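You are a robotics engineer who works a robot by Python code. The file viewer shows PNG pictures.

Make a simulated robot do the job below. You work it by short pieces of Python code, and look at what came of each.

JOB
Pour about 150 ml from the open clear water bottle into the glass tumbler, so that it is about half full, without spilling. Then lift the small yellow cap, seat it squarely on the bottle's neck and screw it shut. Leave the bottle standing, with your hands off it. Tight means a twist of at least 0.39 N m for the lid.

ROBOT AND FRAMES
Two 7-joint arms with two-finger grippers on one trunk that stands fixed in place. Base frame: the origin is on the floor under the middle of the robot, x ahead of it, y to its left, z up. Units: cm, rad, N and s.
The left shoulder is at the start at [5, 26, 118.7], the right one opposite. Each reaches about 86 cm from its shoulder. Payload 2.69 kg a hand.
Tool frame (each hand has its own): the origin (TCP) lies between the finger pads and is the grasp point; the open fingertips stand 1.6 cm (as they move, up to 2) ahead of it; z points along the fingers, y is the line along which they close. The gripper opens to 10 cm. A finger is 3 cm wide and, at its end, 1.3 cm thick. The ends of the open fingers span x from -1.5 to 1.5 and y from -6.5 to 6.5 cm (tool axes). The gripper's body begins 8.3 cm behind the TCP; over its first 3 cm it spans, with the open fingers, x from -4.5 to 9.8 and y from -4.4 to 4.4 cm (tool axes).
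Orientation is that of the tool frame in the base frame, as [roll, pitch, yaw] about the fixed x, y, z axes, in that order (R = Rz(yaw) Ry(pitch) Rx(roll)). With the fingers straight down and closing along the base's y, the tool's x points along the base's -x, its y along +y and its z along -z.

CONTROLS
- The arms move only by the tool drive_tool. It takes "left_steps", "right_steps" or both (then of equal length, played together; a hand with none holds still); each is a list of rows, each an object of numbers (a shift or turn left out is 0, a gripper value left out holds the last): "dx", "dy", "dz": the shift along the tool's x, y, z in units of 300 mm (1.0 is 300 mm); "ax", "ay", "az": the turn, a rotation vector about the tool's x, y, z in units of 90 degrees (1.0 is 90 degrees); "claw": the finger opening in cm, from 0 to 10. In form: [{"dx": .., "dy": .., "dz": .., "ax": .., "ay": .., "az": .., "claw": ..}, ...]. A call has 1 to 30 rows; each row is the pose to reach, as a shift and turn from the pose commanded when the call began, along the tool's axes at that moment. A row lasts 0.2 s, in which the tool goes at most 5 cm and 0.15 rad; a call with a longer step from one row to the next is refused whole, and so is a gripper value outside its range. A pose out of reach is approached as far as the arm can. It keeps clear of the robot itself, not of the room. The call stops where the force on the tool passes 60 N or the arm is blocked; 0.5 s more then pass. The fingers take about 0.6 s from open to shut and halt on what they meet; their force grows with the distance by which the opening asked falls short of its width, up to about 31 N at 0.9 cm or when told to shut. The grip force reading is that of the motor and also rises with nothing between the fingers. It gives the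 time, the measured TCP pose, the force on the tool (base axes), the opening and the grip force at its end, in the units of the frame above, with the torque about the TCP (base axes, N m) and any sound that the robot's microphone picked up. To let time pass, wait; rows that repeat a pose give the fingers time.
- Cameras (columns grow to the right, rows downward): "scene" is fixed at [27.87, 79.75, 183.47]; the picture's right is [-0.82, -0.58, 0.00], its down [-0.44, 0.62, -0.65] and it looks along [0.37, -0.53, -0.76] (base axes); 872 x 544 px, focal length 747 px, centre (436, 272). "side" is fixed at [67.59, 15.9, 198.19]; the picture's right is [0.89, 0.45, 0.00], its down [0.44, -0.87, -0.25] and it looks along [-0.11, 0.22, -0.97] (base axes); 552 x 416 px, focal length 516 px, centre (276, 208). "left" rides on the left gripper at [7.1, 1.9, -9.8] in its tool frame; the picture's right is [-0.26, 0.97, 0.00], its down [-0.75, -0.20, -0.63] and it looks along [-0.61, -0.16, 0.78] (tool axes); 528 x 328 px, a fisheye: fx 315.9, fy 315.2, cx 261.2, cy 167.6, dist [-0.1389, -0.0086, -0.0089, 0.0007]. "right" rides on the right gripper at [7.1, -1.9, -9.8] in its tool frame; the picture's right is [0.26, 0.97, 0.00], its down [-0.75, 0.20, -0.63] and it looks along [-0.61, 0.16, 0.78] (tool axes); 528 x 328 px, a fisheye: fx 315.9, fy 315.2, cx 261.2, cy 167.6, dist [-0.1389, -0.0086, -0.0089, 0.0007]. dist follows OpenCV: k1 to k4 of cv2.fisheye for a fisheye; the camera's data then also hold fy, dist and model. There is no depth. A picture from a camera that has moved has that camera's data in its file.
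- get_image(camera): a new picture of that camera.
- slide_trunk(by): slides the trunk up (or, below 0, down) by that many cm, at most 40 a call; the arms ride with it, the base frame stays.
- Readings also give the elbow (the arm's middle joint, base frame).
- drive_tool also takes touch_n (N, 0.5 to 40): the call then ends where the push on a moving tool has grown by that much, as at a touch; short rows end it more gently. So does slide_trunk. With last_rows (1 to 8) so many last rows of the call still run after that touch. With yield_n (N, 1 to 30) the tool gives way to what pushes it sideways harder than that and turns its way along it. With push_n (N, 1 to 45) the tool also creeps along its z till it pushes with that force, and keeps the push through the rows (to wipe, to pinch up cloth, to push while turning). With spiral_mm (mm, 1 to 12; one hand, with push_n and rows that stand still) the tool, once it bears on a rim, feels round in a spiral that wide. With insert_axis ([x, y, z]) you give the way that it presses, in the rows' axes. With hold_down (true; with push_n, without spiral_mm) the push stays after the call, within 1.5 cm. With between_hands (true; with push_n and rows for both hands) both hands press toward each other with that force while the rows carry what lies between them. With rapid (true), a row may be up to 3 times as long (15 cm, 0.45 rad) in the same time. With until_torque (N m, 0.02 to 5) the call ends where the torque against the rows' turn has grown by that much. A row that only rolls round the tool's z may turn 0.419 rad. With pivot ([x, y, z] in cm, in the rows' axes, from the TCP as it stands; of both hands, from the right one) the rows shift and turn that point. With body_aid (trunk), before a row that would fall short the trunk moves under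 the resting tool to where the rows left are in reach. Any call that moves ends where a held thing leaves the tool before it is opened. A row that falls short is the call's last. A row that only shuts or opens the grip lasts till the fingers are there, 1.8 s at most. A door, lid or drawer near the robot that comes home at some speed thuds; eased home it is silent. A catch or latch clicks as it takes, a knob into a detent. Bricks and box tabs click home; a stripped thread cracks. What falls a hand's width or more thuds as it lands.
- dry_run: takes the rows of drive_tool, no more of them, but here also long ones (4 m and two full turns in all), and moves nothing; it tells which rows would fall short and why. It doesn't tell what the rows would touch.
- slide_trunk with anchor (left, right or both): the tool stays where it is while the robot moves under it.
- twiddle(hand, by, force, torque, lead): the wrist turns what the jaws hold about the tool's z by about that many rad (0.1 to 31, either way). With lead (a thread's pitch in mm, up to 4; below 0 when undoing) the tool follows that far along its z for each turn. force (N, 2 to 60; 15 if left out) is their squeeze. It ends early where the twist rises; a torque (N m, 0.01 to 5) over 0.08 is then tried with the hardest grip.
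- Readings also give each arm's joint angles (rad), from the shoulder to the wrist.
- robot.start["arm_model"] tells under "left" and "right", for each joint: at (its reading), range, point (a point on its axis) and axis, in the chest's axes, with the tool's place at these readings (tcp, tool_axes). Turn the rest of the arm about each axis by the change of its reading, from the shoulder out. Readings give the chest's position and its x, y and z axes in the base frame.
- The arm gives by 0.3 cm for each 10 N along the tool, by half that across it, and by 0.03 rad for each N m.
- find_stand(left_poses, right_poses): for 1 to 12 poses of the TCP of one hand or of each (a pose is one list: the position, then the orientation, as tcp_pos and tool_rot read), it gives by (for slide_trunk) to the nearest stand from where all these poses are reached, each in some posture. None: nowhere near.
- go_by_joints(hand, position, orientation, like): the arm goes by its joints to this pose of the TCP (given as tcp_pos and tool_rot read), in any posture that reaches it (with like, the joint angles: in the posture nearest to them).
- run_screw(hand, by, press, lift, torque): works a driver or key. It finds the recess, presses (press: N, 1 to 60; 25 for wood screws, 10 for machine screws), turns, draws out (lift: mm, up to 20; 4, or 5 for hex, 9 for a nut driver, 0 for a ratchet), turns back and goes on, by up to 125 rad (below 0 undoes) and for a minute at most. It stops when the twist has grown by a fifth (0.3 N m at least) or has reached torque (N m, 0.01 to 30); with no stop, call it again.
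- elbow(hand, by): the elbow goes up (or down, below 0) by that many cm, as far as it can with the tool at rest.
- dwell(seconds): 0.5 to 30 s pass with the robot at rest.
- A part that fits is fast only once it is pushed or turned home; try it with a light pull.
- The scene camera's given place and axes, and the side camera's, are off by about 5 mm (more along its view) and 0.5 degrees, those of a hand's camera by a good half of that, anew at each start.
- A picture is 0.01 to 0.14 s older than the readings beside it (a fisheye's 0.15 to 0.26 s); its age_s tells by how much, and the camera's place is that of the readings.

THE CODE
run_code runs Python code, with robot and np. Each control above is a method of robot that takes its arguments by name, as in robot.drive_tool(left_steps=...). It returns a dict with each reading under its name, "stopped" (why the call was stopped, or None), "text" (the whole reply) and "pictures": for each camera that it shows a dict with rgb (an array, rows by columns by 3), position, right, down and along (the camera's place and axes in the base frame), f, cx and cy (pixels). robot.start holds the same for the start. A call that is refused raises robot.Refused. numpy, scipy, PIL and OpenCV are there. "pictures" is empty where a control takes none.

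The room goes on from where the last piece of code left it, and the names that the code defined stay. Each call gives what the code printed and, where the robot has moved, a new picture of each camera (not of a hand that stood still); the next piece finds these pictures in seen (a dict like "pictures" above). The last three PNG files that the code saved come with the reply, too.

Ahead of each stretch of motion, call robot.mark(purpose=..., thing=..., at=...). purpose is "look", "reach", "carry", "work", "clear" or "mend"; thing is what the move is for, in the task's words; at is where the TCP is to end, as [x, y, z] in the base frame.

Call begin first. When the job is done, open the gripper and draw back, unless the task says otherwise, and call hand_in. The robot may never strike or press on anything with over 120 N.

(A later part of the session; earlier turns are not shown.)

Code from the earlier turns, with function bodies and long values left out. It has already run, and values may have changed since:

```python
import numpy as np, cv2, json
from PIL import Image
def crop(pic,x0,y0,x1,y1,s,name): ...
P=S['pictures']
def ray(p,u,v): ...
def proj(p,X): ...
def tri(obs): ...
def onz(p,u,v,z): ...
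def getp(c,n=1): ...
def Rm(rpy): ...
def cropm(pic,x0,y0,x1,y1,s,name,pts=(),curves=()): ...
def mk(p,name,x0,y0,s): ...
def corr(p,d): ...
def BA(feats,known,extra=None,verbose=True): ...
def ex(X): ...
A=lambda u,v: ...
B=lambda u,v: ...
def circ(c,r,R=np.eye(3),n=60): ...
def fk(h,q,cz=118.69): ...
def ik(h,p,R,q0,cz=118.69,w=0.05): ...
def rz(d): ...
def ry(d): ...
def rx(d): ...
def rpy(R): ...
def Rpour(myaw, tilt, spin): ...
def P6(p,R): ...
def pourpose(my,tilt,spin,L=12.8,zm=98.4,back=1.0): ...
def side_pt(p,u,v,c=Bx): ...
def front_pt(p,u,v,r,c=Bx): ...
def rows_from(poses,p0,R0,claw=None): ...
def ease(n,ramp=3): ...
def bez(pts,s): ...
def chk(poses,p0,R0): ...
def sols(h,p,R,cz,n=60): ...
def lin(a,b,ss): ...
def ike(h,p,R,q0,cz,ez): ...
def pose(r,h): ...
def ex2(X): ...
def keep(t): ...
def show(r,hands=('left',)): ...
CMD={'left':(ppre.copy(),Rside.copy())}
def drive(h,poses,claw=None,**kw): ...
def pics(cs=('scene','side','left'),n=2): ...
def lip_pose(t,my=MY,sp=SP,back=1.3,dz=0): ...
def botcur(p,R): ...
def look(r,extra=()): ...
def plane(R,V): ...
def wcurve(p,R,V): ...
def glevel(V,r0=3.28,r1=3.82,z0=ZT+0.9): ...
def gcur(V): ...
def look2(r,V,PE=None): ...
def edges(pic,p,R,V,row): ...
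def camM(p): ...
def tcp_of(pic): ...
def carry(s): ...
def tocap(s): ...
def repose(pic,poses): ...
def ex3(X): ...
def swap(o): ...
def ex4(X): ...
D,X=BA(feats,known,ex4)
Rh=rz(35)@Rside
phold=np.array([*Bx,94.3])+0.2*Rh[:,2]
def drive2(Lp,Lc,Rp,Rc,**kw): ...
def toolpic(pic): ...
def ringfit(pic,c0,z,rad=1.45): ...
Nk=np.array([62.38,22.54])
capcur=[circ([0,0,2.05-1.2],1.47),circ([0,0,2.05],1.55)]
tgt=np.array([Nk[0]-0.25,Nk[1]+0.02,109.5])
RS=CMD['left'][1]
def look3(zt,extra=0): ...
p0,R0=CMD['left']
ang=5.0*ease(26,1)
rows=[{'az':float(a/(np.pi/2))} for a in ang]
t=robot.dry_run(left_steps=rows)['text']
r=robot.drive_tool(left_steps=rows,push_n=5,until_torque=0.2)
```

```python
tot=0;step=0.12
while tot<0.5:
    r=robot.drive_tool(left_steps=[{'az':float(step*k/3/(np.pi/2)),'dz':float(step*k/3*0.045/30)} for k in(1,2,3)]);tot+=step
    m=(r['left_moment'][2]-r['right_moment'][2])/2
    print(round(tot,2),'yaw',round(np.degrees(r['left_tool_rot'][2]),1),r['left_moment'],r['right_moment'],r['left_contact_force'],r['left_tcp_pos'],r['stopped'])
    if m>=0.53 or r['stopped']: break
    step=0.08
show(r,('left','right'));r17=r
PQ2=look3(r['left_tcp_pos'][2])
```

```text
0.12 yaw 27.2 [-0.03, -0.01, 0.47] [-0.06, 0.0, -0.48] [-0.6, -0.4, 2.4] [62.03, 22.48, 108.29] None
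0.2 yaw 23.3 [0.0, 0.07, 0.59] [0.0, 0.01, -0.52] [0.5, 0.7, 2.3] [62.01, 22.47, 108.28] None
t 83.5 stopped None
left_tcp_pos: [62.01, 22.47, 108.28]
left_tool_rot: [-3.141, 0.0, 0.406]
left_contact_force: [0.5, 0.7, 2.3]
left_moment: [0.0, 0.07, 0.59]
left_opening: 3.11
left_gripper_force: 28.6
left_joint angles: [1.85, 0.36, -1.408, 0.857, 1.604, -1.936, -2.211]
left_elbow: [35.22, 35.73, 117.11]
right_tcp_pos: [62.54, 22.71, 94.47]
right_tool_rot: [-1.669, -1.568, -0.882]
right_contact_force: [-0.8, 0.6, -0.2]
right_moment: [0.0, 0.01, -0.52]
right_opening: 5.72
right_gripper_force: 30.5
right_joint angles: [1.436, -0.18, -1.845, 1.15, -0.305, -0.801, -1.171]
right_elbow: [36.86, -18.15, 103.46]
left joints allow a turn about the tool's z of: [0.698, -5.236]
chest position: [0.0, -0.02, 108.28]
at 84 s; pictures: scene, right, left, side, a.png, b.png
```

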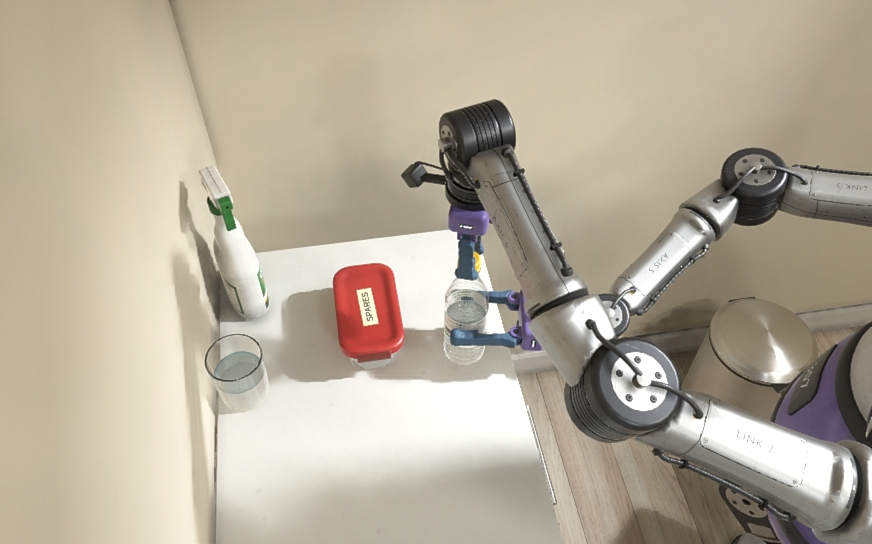

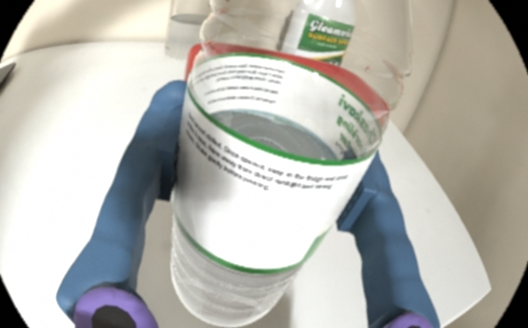

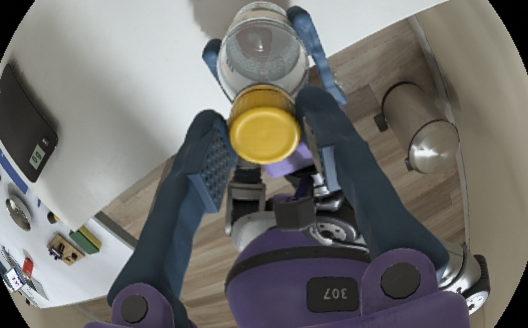

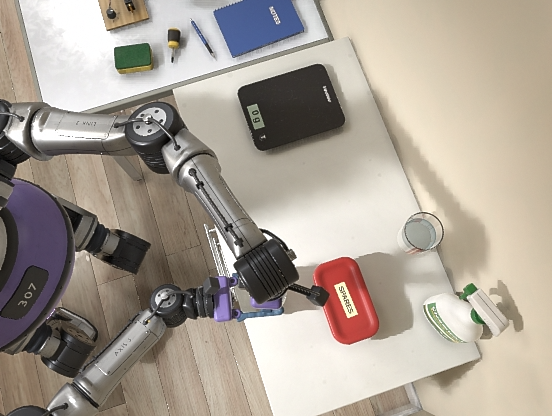

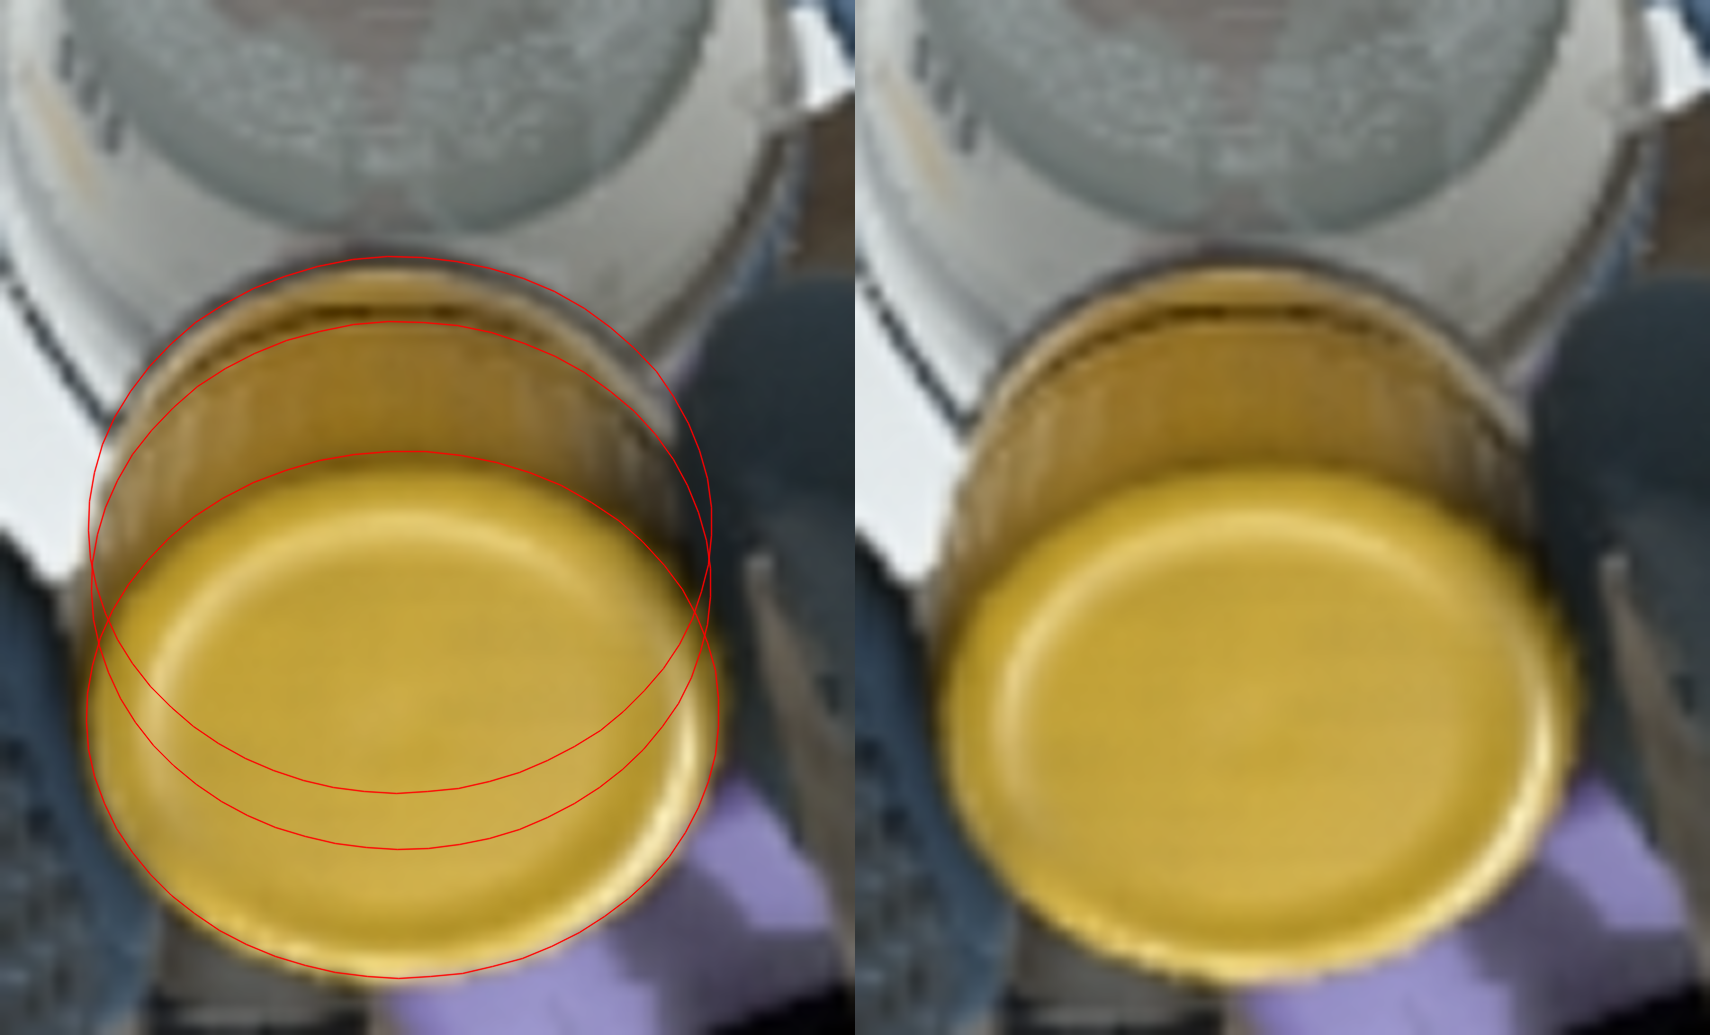

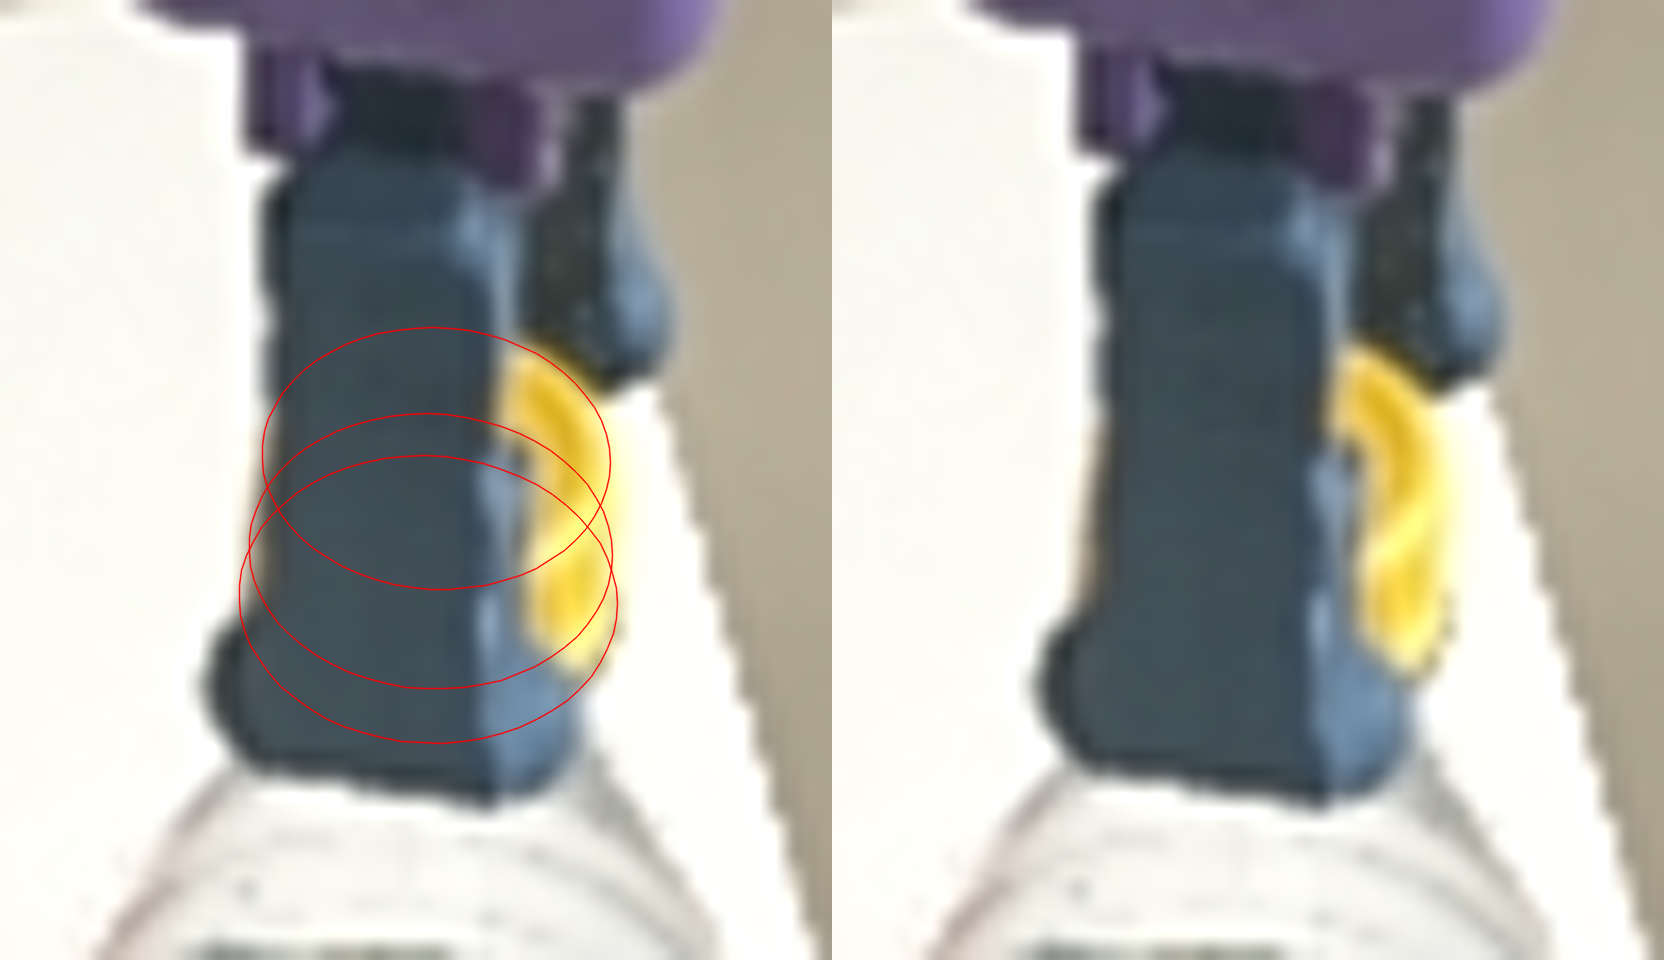

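```python
CMD['left']=pose(r17,'left');pL,RL=CMD['left']
pend=np.array([50,32,115.])
Lp=[(bez([pL,pL+[0,0,5],pL+[-4,3,6.5],pend],s),RL) for s in ease(9,2)]
Rp=[(bez([phold,phold-9*Rh[:,2],phold-15*Rh[:,2]+[0,0,3]],s),Rh) for s in ease(9,2)]
t=robot.dry_run(left_steps=rows_from(Lp,*CMD['left']),right_steps=rows_from(Rp,*CMD['right']))['text'];print(t)
assert 'every row' in t
robot.mark(purpose='clear',thing='capped water bottle',at=pend.tolist())
r=drive('left',[CMD['left']],6.5);show(r,('left','right'))
r=drive('right',[CMD['right']],10);show(r,('right',))
assert r['left_opening']>6 and r['right_opening']>9.5
r=drive2(Lp,None,Rp,None);show(r,('left','right'))
PZ=pics(('scene','side','left','right'),3)
a=cropm(PZ['scene'],430,235,510,375,8,None);b=cropm(PZ['scene'],180,305,320,445,8,None,curves=[gcur(150)])
Image.fromarray(np.hstack([a,b])).save('a.png')
Image.fromarray(np.hstack([cropm(P['side'],220,30,530,380,3,None),cropm(PZ['side'],220,30,530,380,3,None)])).save('b.png')
u,v=proj(PZ['left'],[*Nk,106])[0].astype(int);print(u,v)
cropm(PZ['left'],max(u-60,0),max(v-80,0),u+80,min(v+50,328),8,'c.png')
```

```text
every row is in reach
err [ 0.13  0.09 -0.06] [-0.05 -0.02 -1.43]
t 84.3 stopped None
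left_tcp_pos: [62.14, 22.56, 108.22]
left_tool_rot: [-3.142, 0.0, 0.381]
left_contact_force: [0.3, -0.8, 0.0]
left_mean force: [0.03, -0.39, 1.15]
left_moment: [0.0, 0.03, -0.01]
left_opening: 6.42
left_gripper_force: 0.0
left_joint angles: [1.848, 0.36, -1.408, 0.859, 1.602, -1.936, -2.236]
left_elbow: [35.69, 35.75, 117.16]
right_tcp_pos: [62.51, 22.75, 94.47]
right_tool_rot: [-1.667, -1.569, -0.863]
right_contact_force: [-0.8, 0.2, -0.8]
right_mean force: [-0.33, 0.68, -0.14]
right_moment: [0.04, 0.0, 0.01]
right_opening: 5.72
right_gripper_force: 31.1
right_joint angles: [1.438, -0.171, -1.845, 1.155, -0.318, -0.78, -1.161]
right_elbow: [36.43, -18.58, 103.32]
left joints allow a turn about the tool's z of: [0.698, -5.236]
chest position: [0.02, -0.01, 108.28]
err [ 0.16 -0.11  0.17] [-0.01 -0.01 -0.13]
t 85.1 stopped None
right_tcp_pos: [62.54, 22.73, 94.47]
right_tool_rot: [-1.553, -1.571, -0.98]
right_contact_force: [0.7, 0.7, 0.7]
right_mean force: [-0.37, 0.04, -0.36]
right_moment: [-0.03, 0.0, 0.0]
right_opening: 9.96
right_gripper_force: 0.2
right_joint angles: [1.436, -0.171, -1.845, 1.154, -0.318, -0.782, -1.161]
right_elbow: [36.43, -18.58, 103.32]
right joints allow a turn about the tool's z of: [2.269, -2.443]
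chest position: [0.02, -0.02, 108.28]
left err [ 0.47  0.33 -0.06] [-0.1  -0.23 -1.55]
right err [ 0.04 -0.    0.15] [ 0.03  0.04 -0.13]
t 87.4 stopped None
left_tcp_pos: [50.47, 32.33, 114.94]
left_tool_rot: [3.139, -0.003, 0.379]
left_contact_force: [-0.6, 0.1, -0.1]
left_moment: [-0.02, 0.02, -0.05]
left_opening: 6.42
left_gripper_force: 0.0
left_joint angles: [2.295, 0.759, -1.873, 1.342, 2.028, -1.892, -2.185]
left_elbow: [24.36, 47.32, 124.49]
right_tcp_pos: [50.14, 14.24, 97.45]
right_tool_rot: [-1.839, -1.57, -0.694]
right_contact_force: [0.1, -0.4, -0.6]
right_moment: [0.0, -0.02, 0.01]
right_opening: 9.96
right_gripper_force: 0.0
right_joint angles: [1.518, 0.122, -1.85, 1.88, -0.244, -1.189, -1.293]
right_elbow: [37.78, -27.88, 105.92]
left joints allow a turn about the tool's z of: [0.873, -5.411]
right joints allow a turn about the tool's z of: [2.967, -2.269]
chest position: [0.03, -0.03, 108.25]
420 -38
at 87 s; pictures: scene, right, left, side, a.png, b.png, c.png
```

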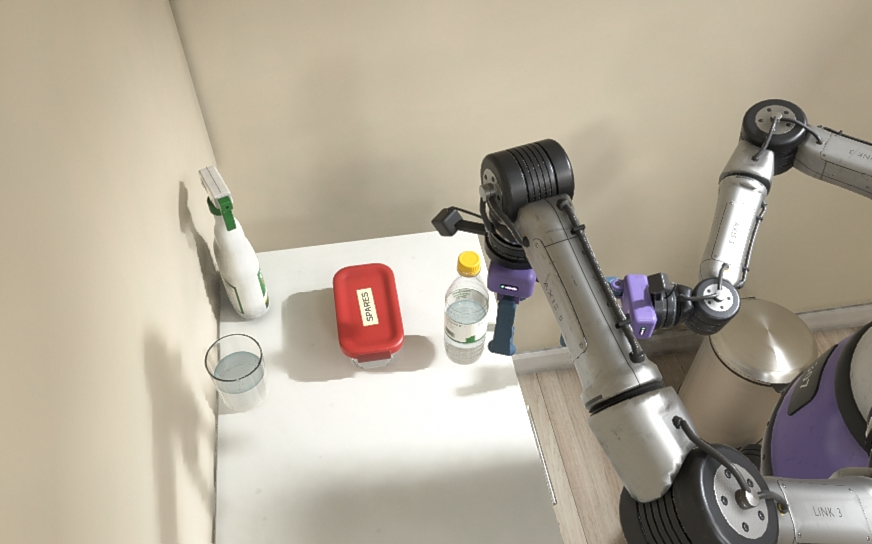

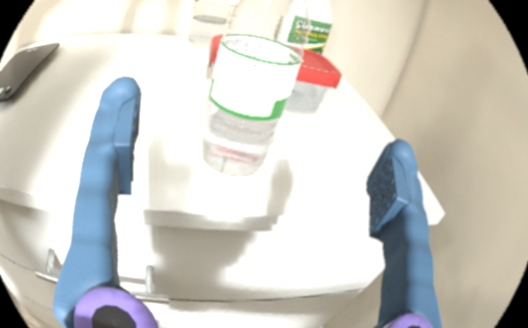

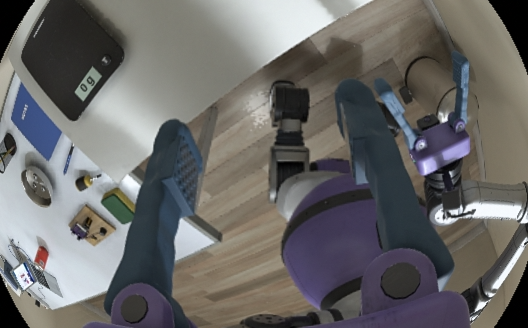

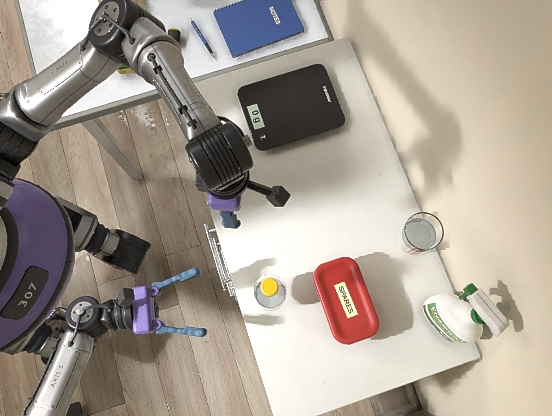

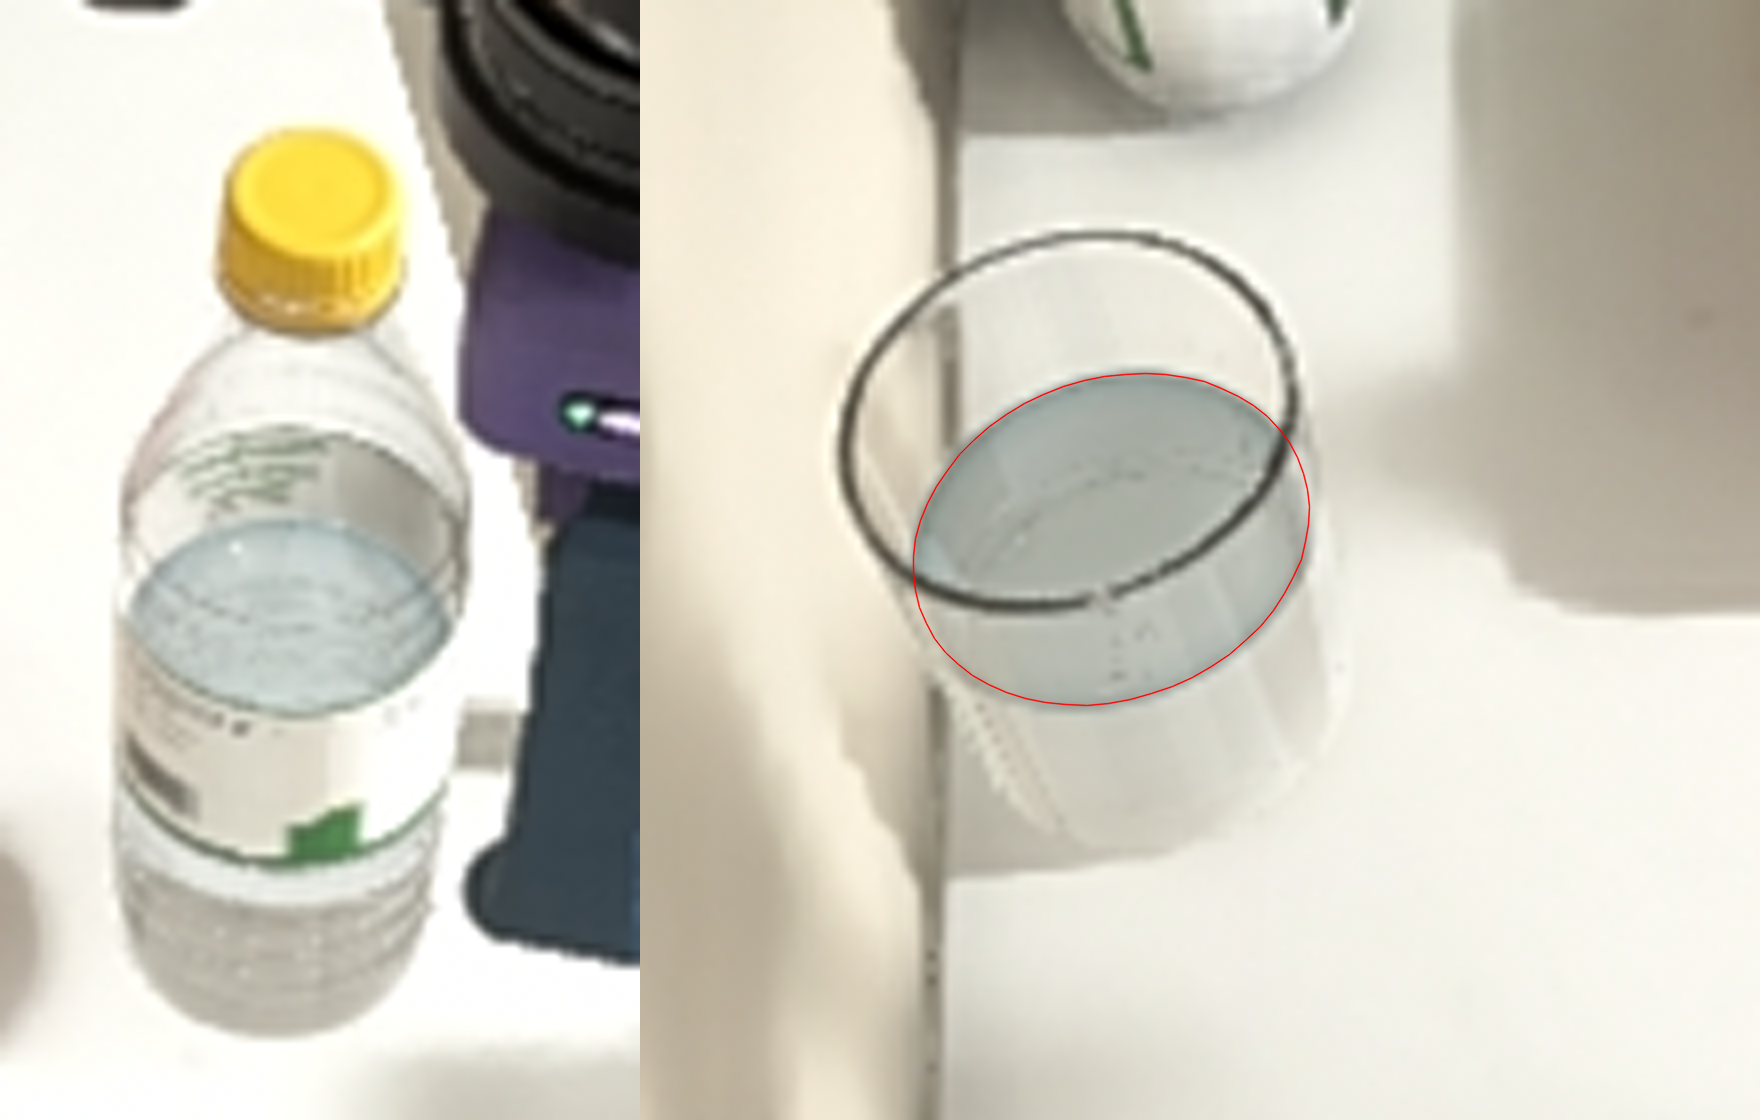

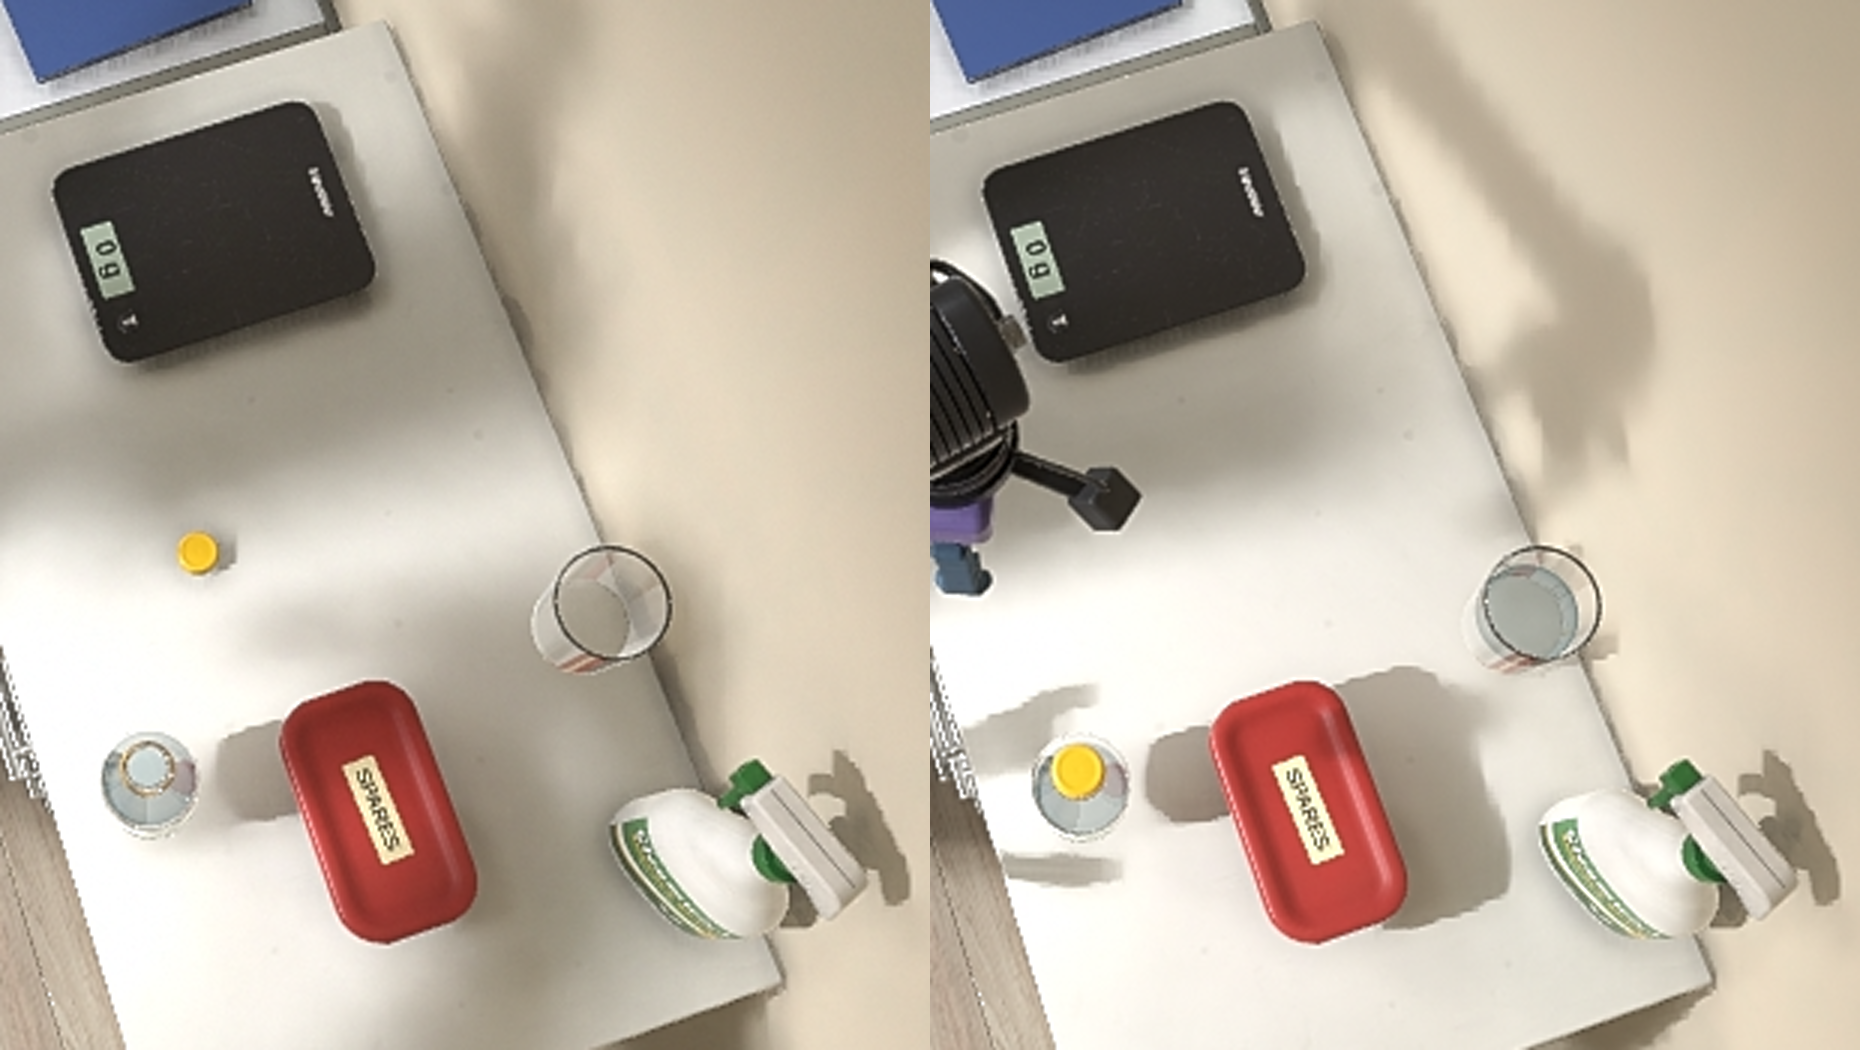

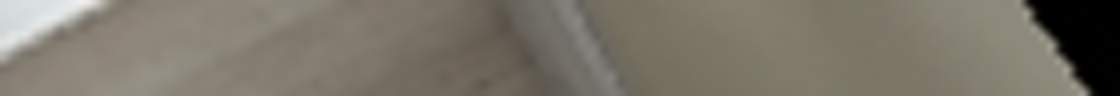

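Request:
hand_in()

```text
Handed in.
```

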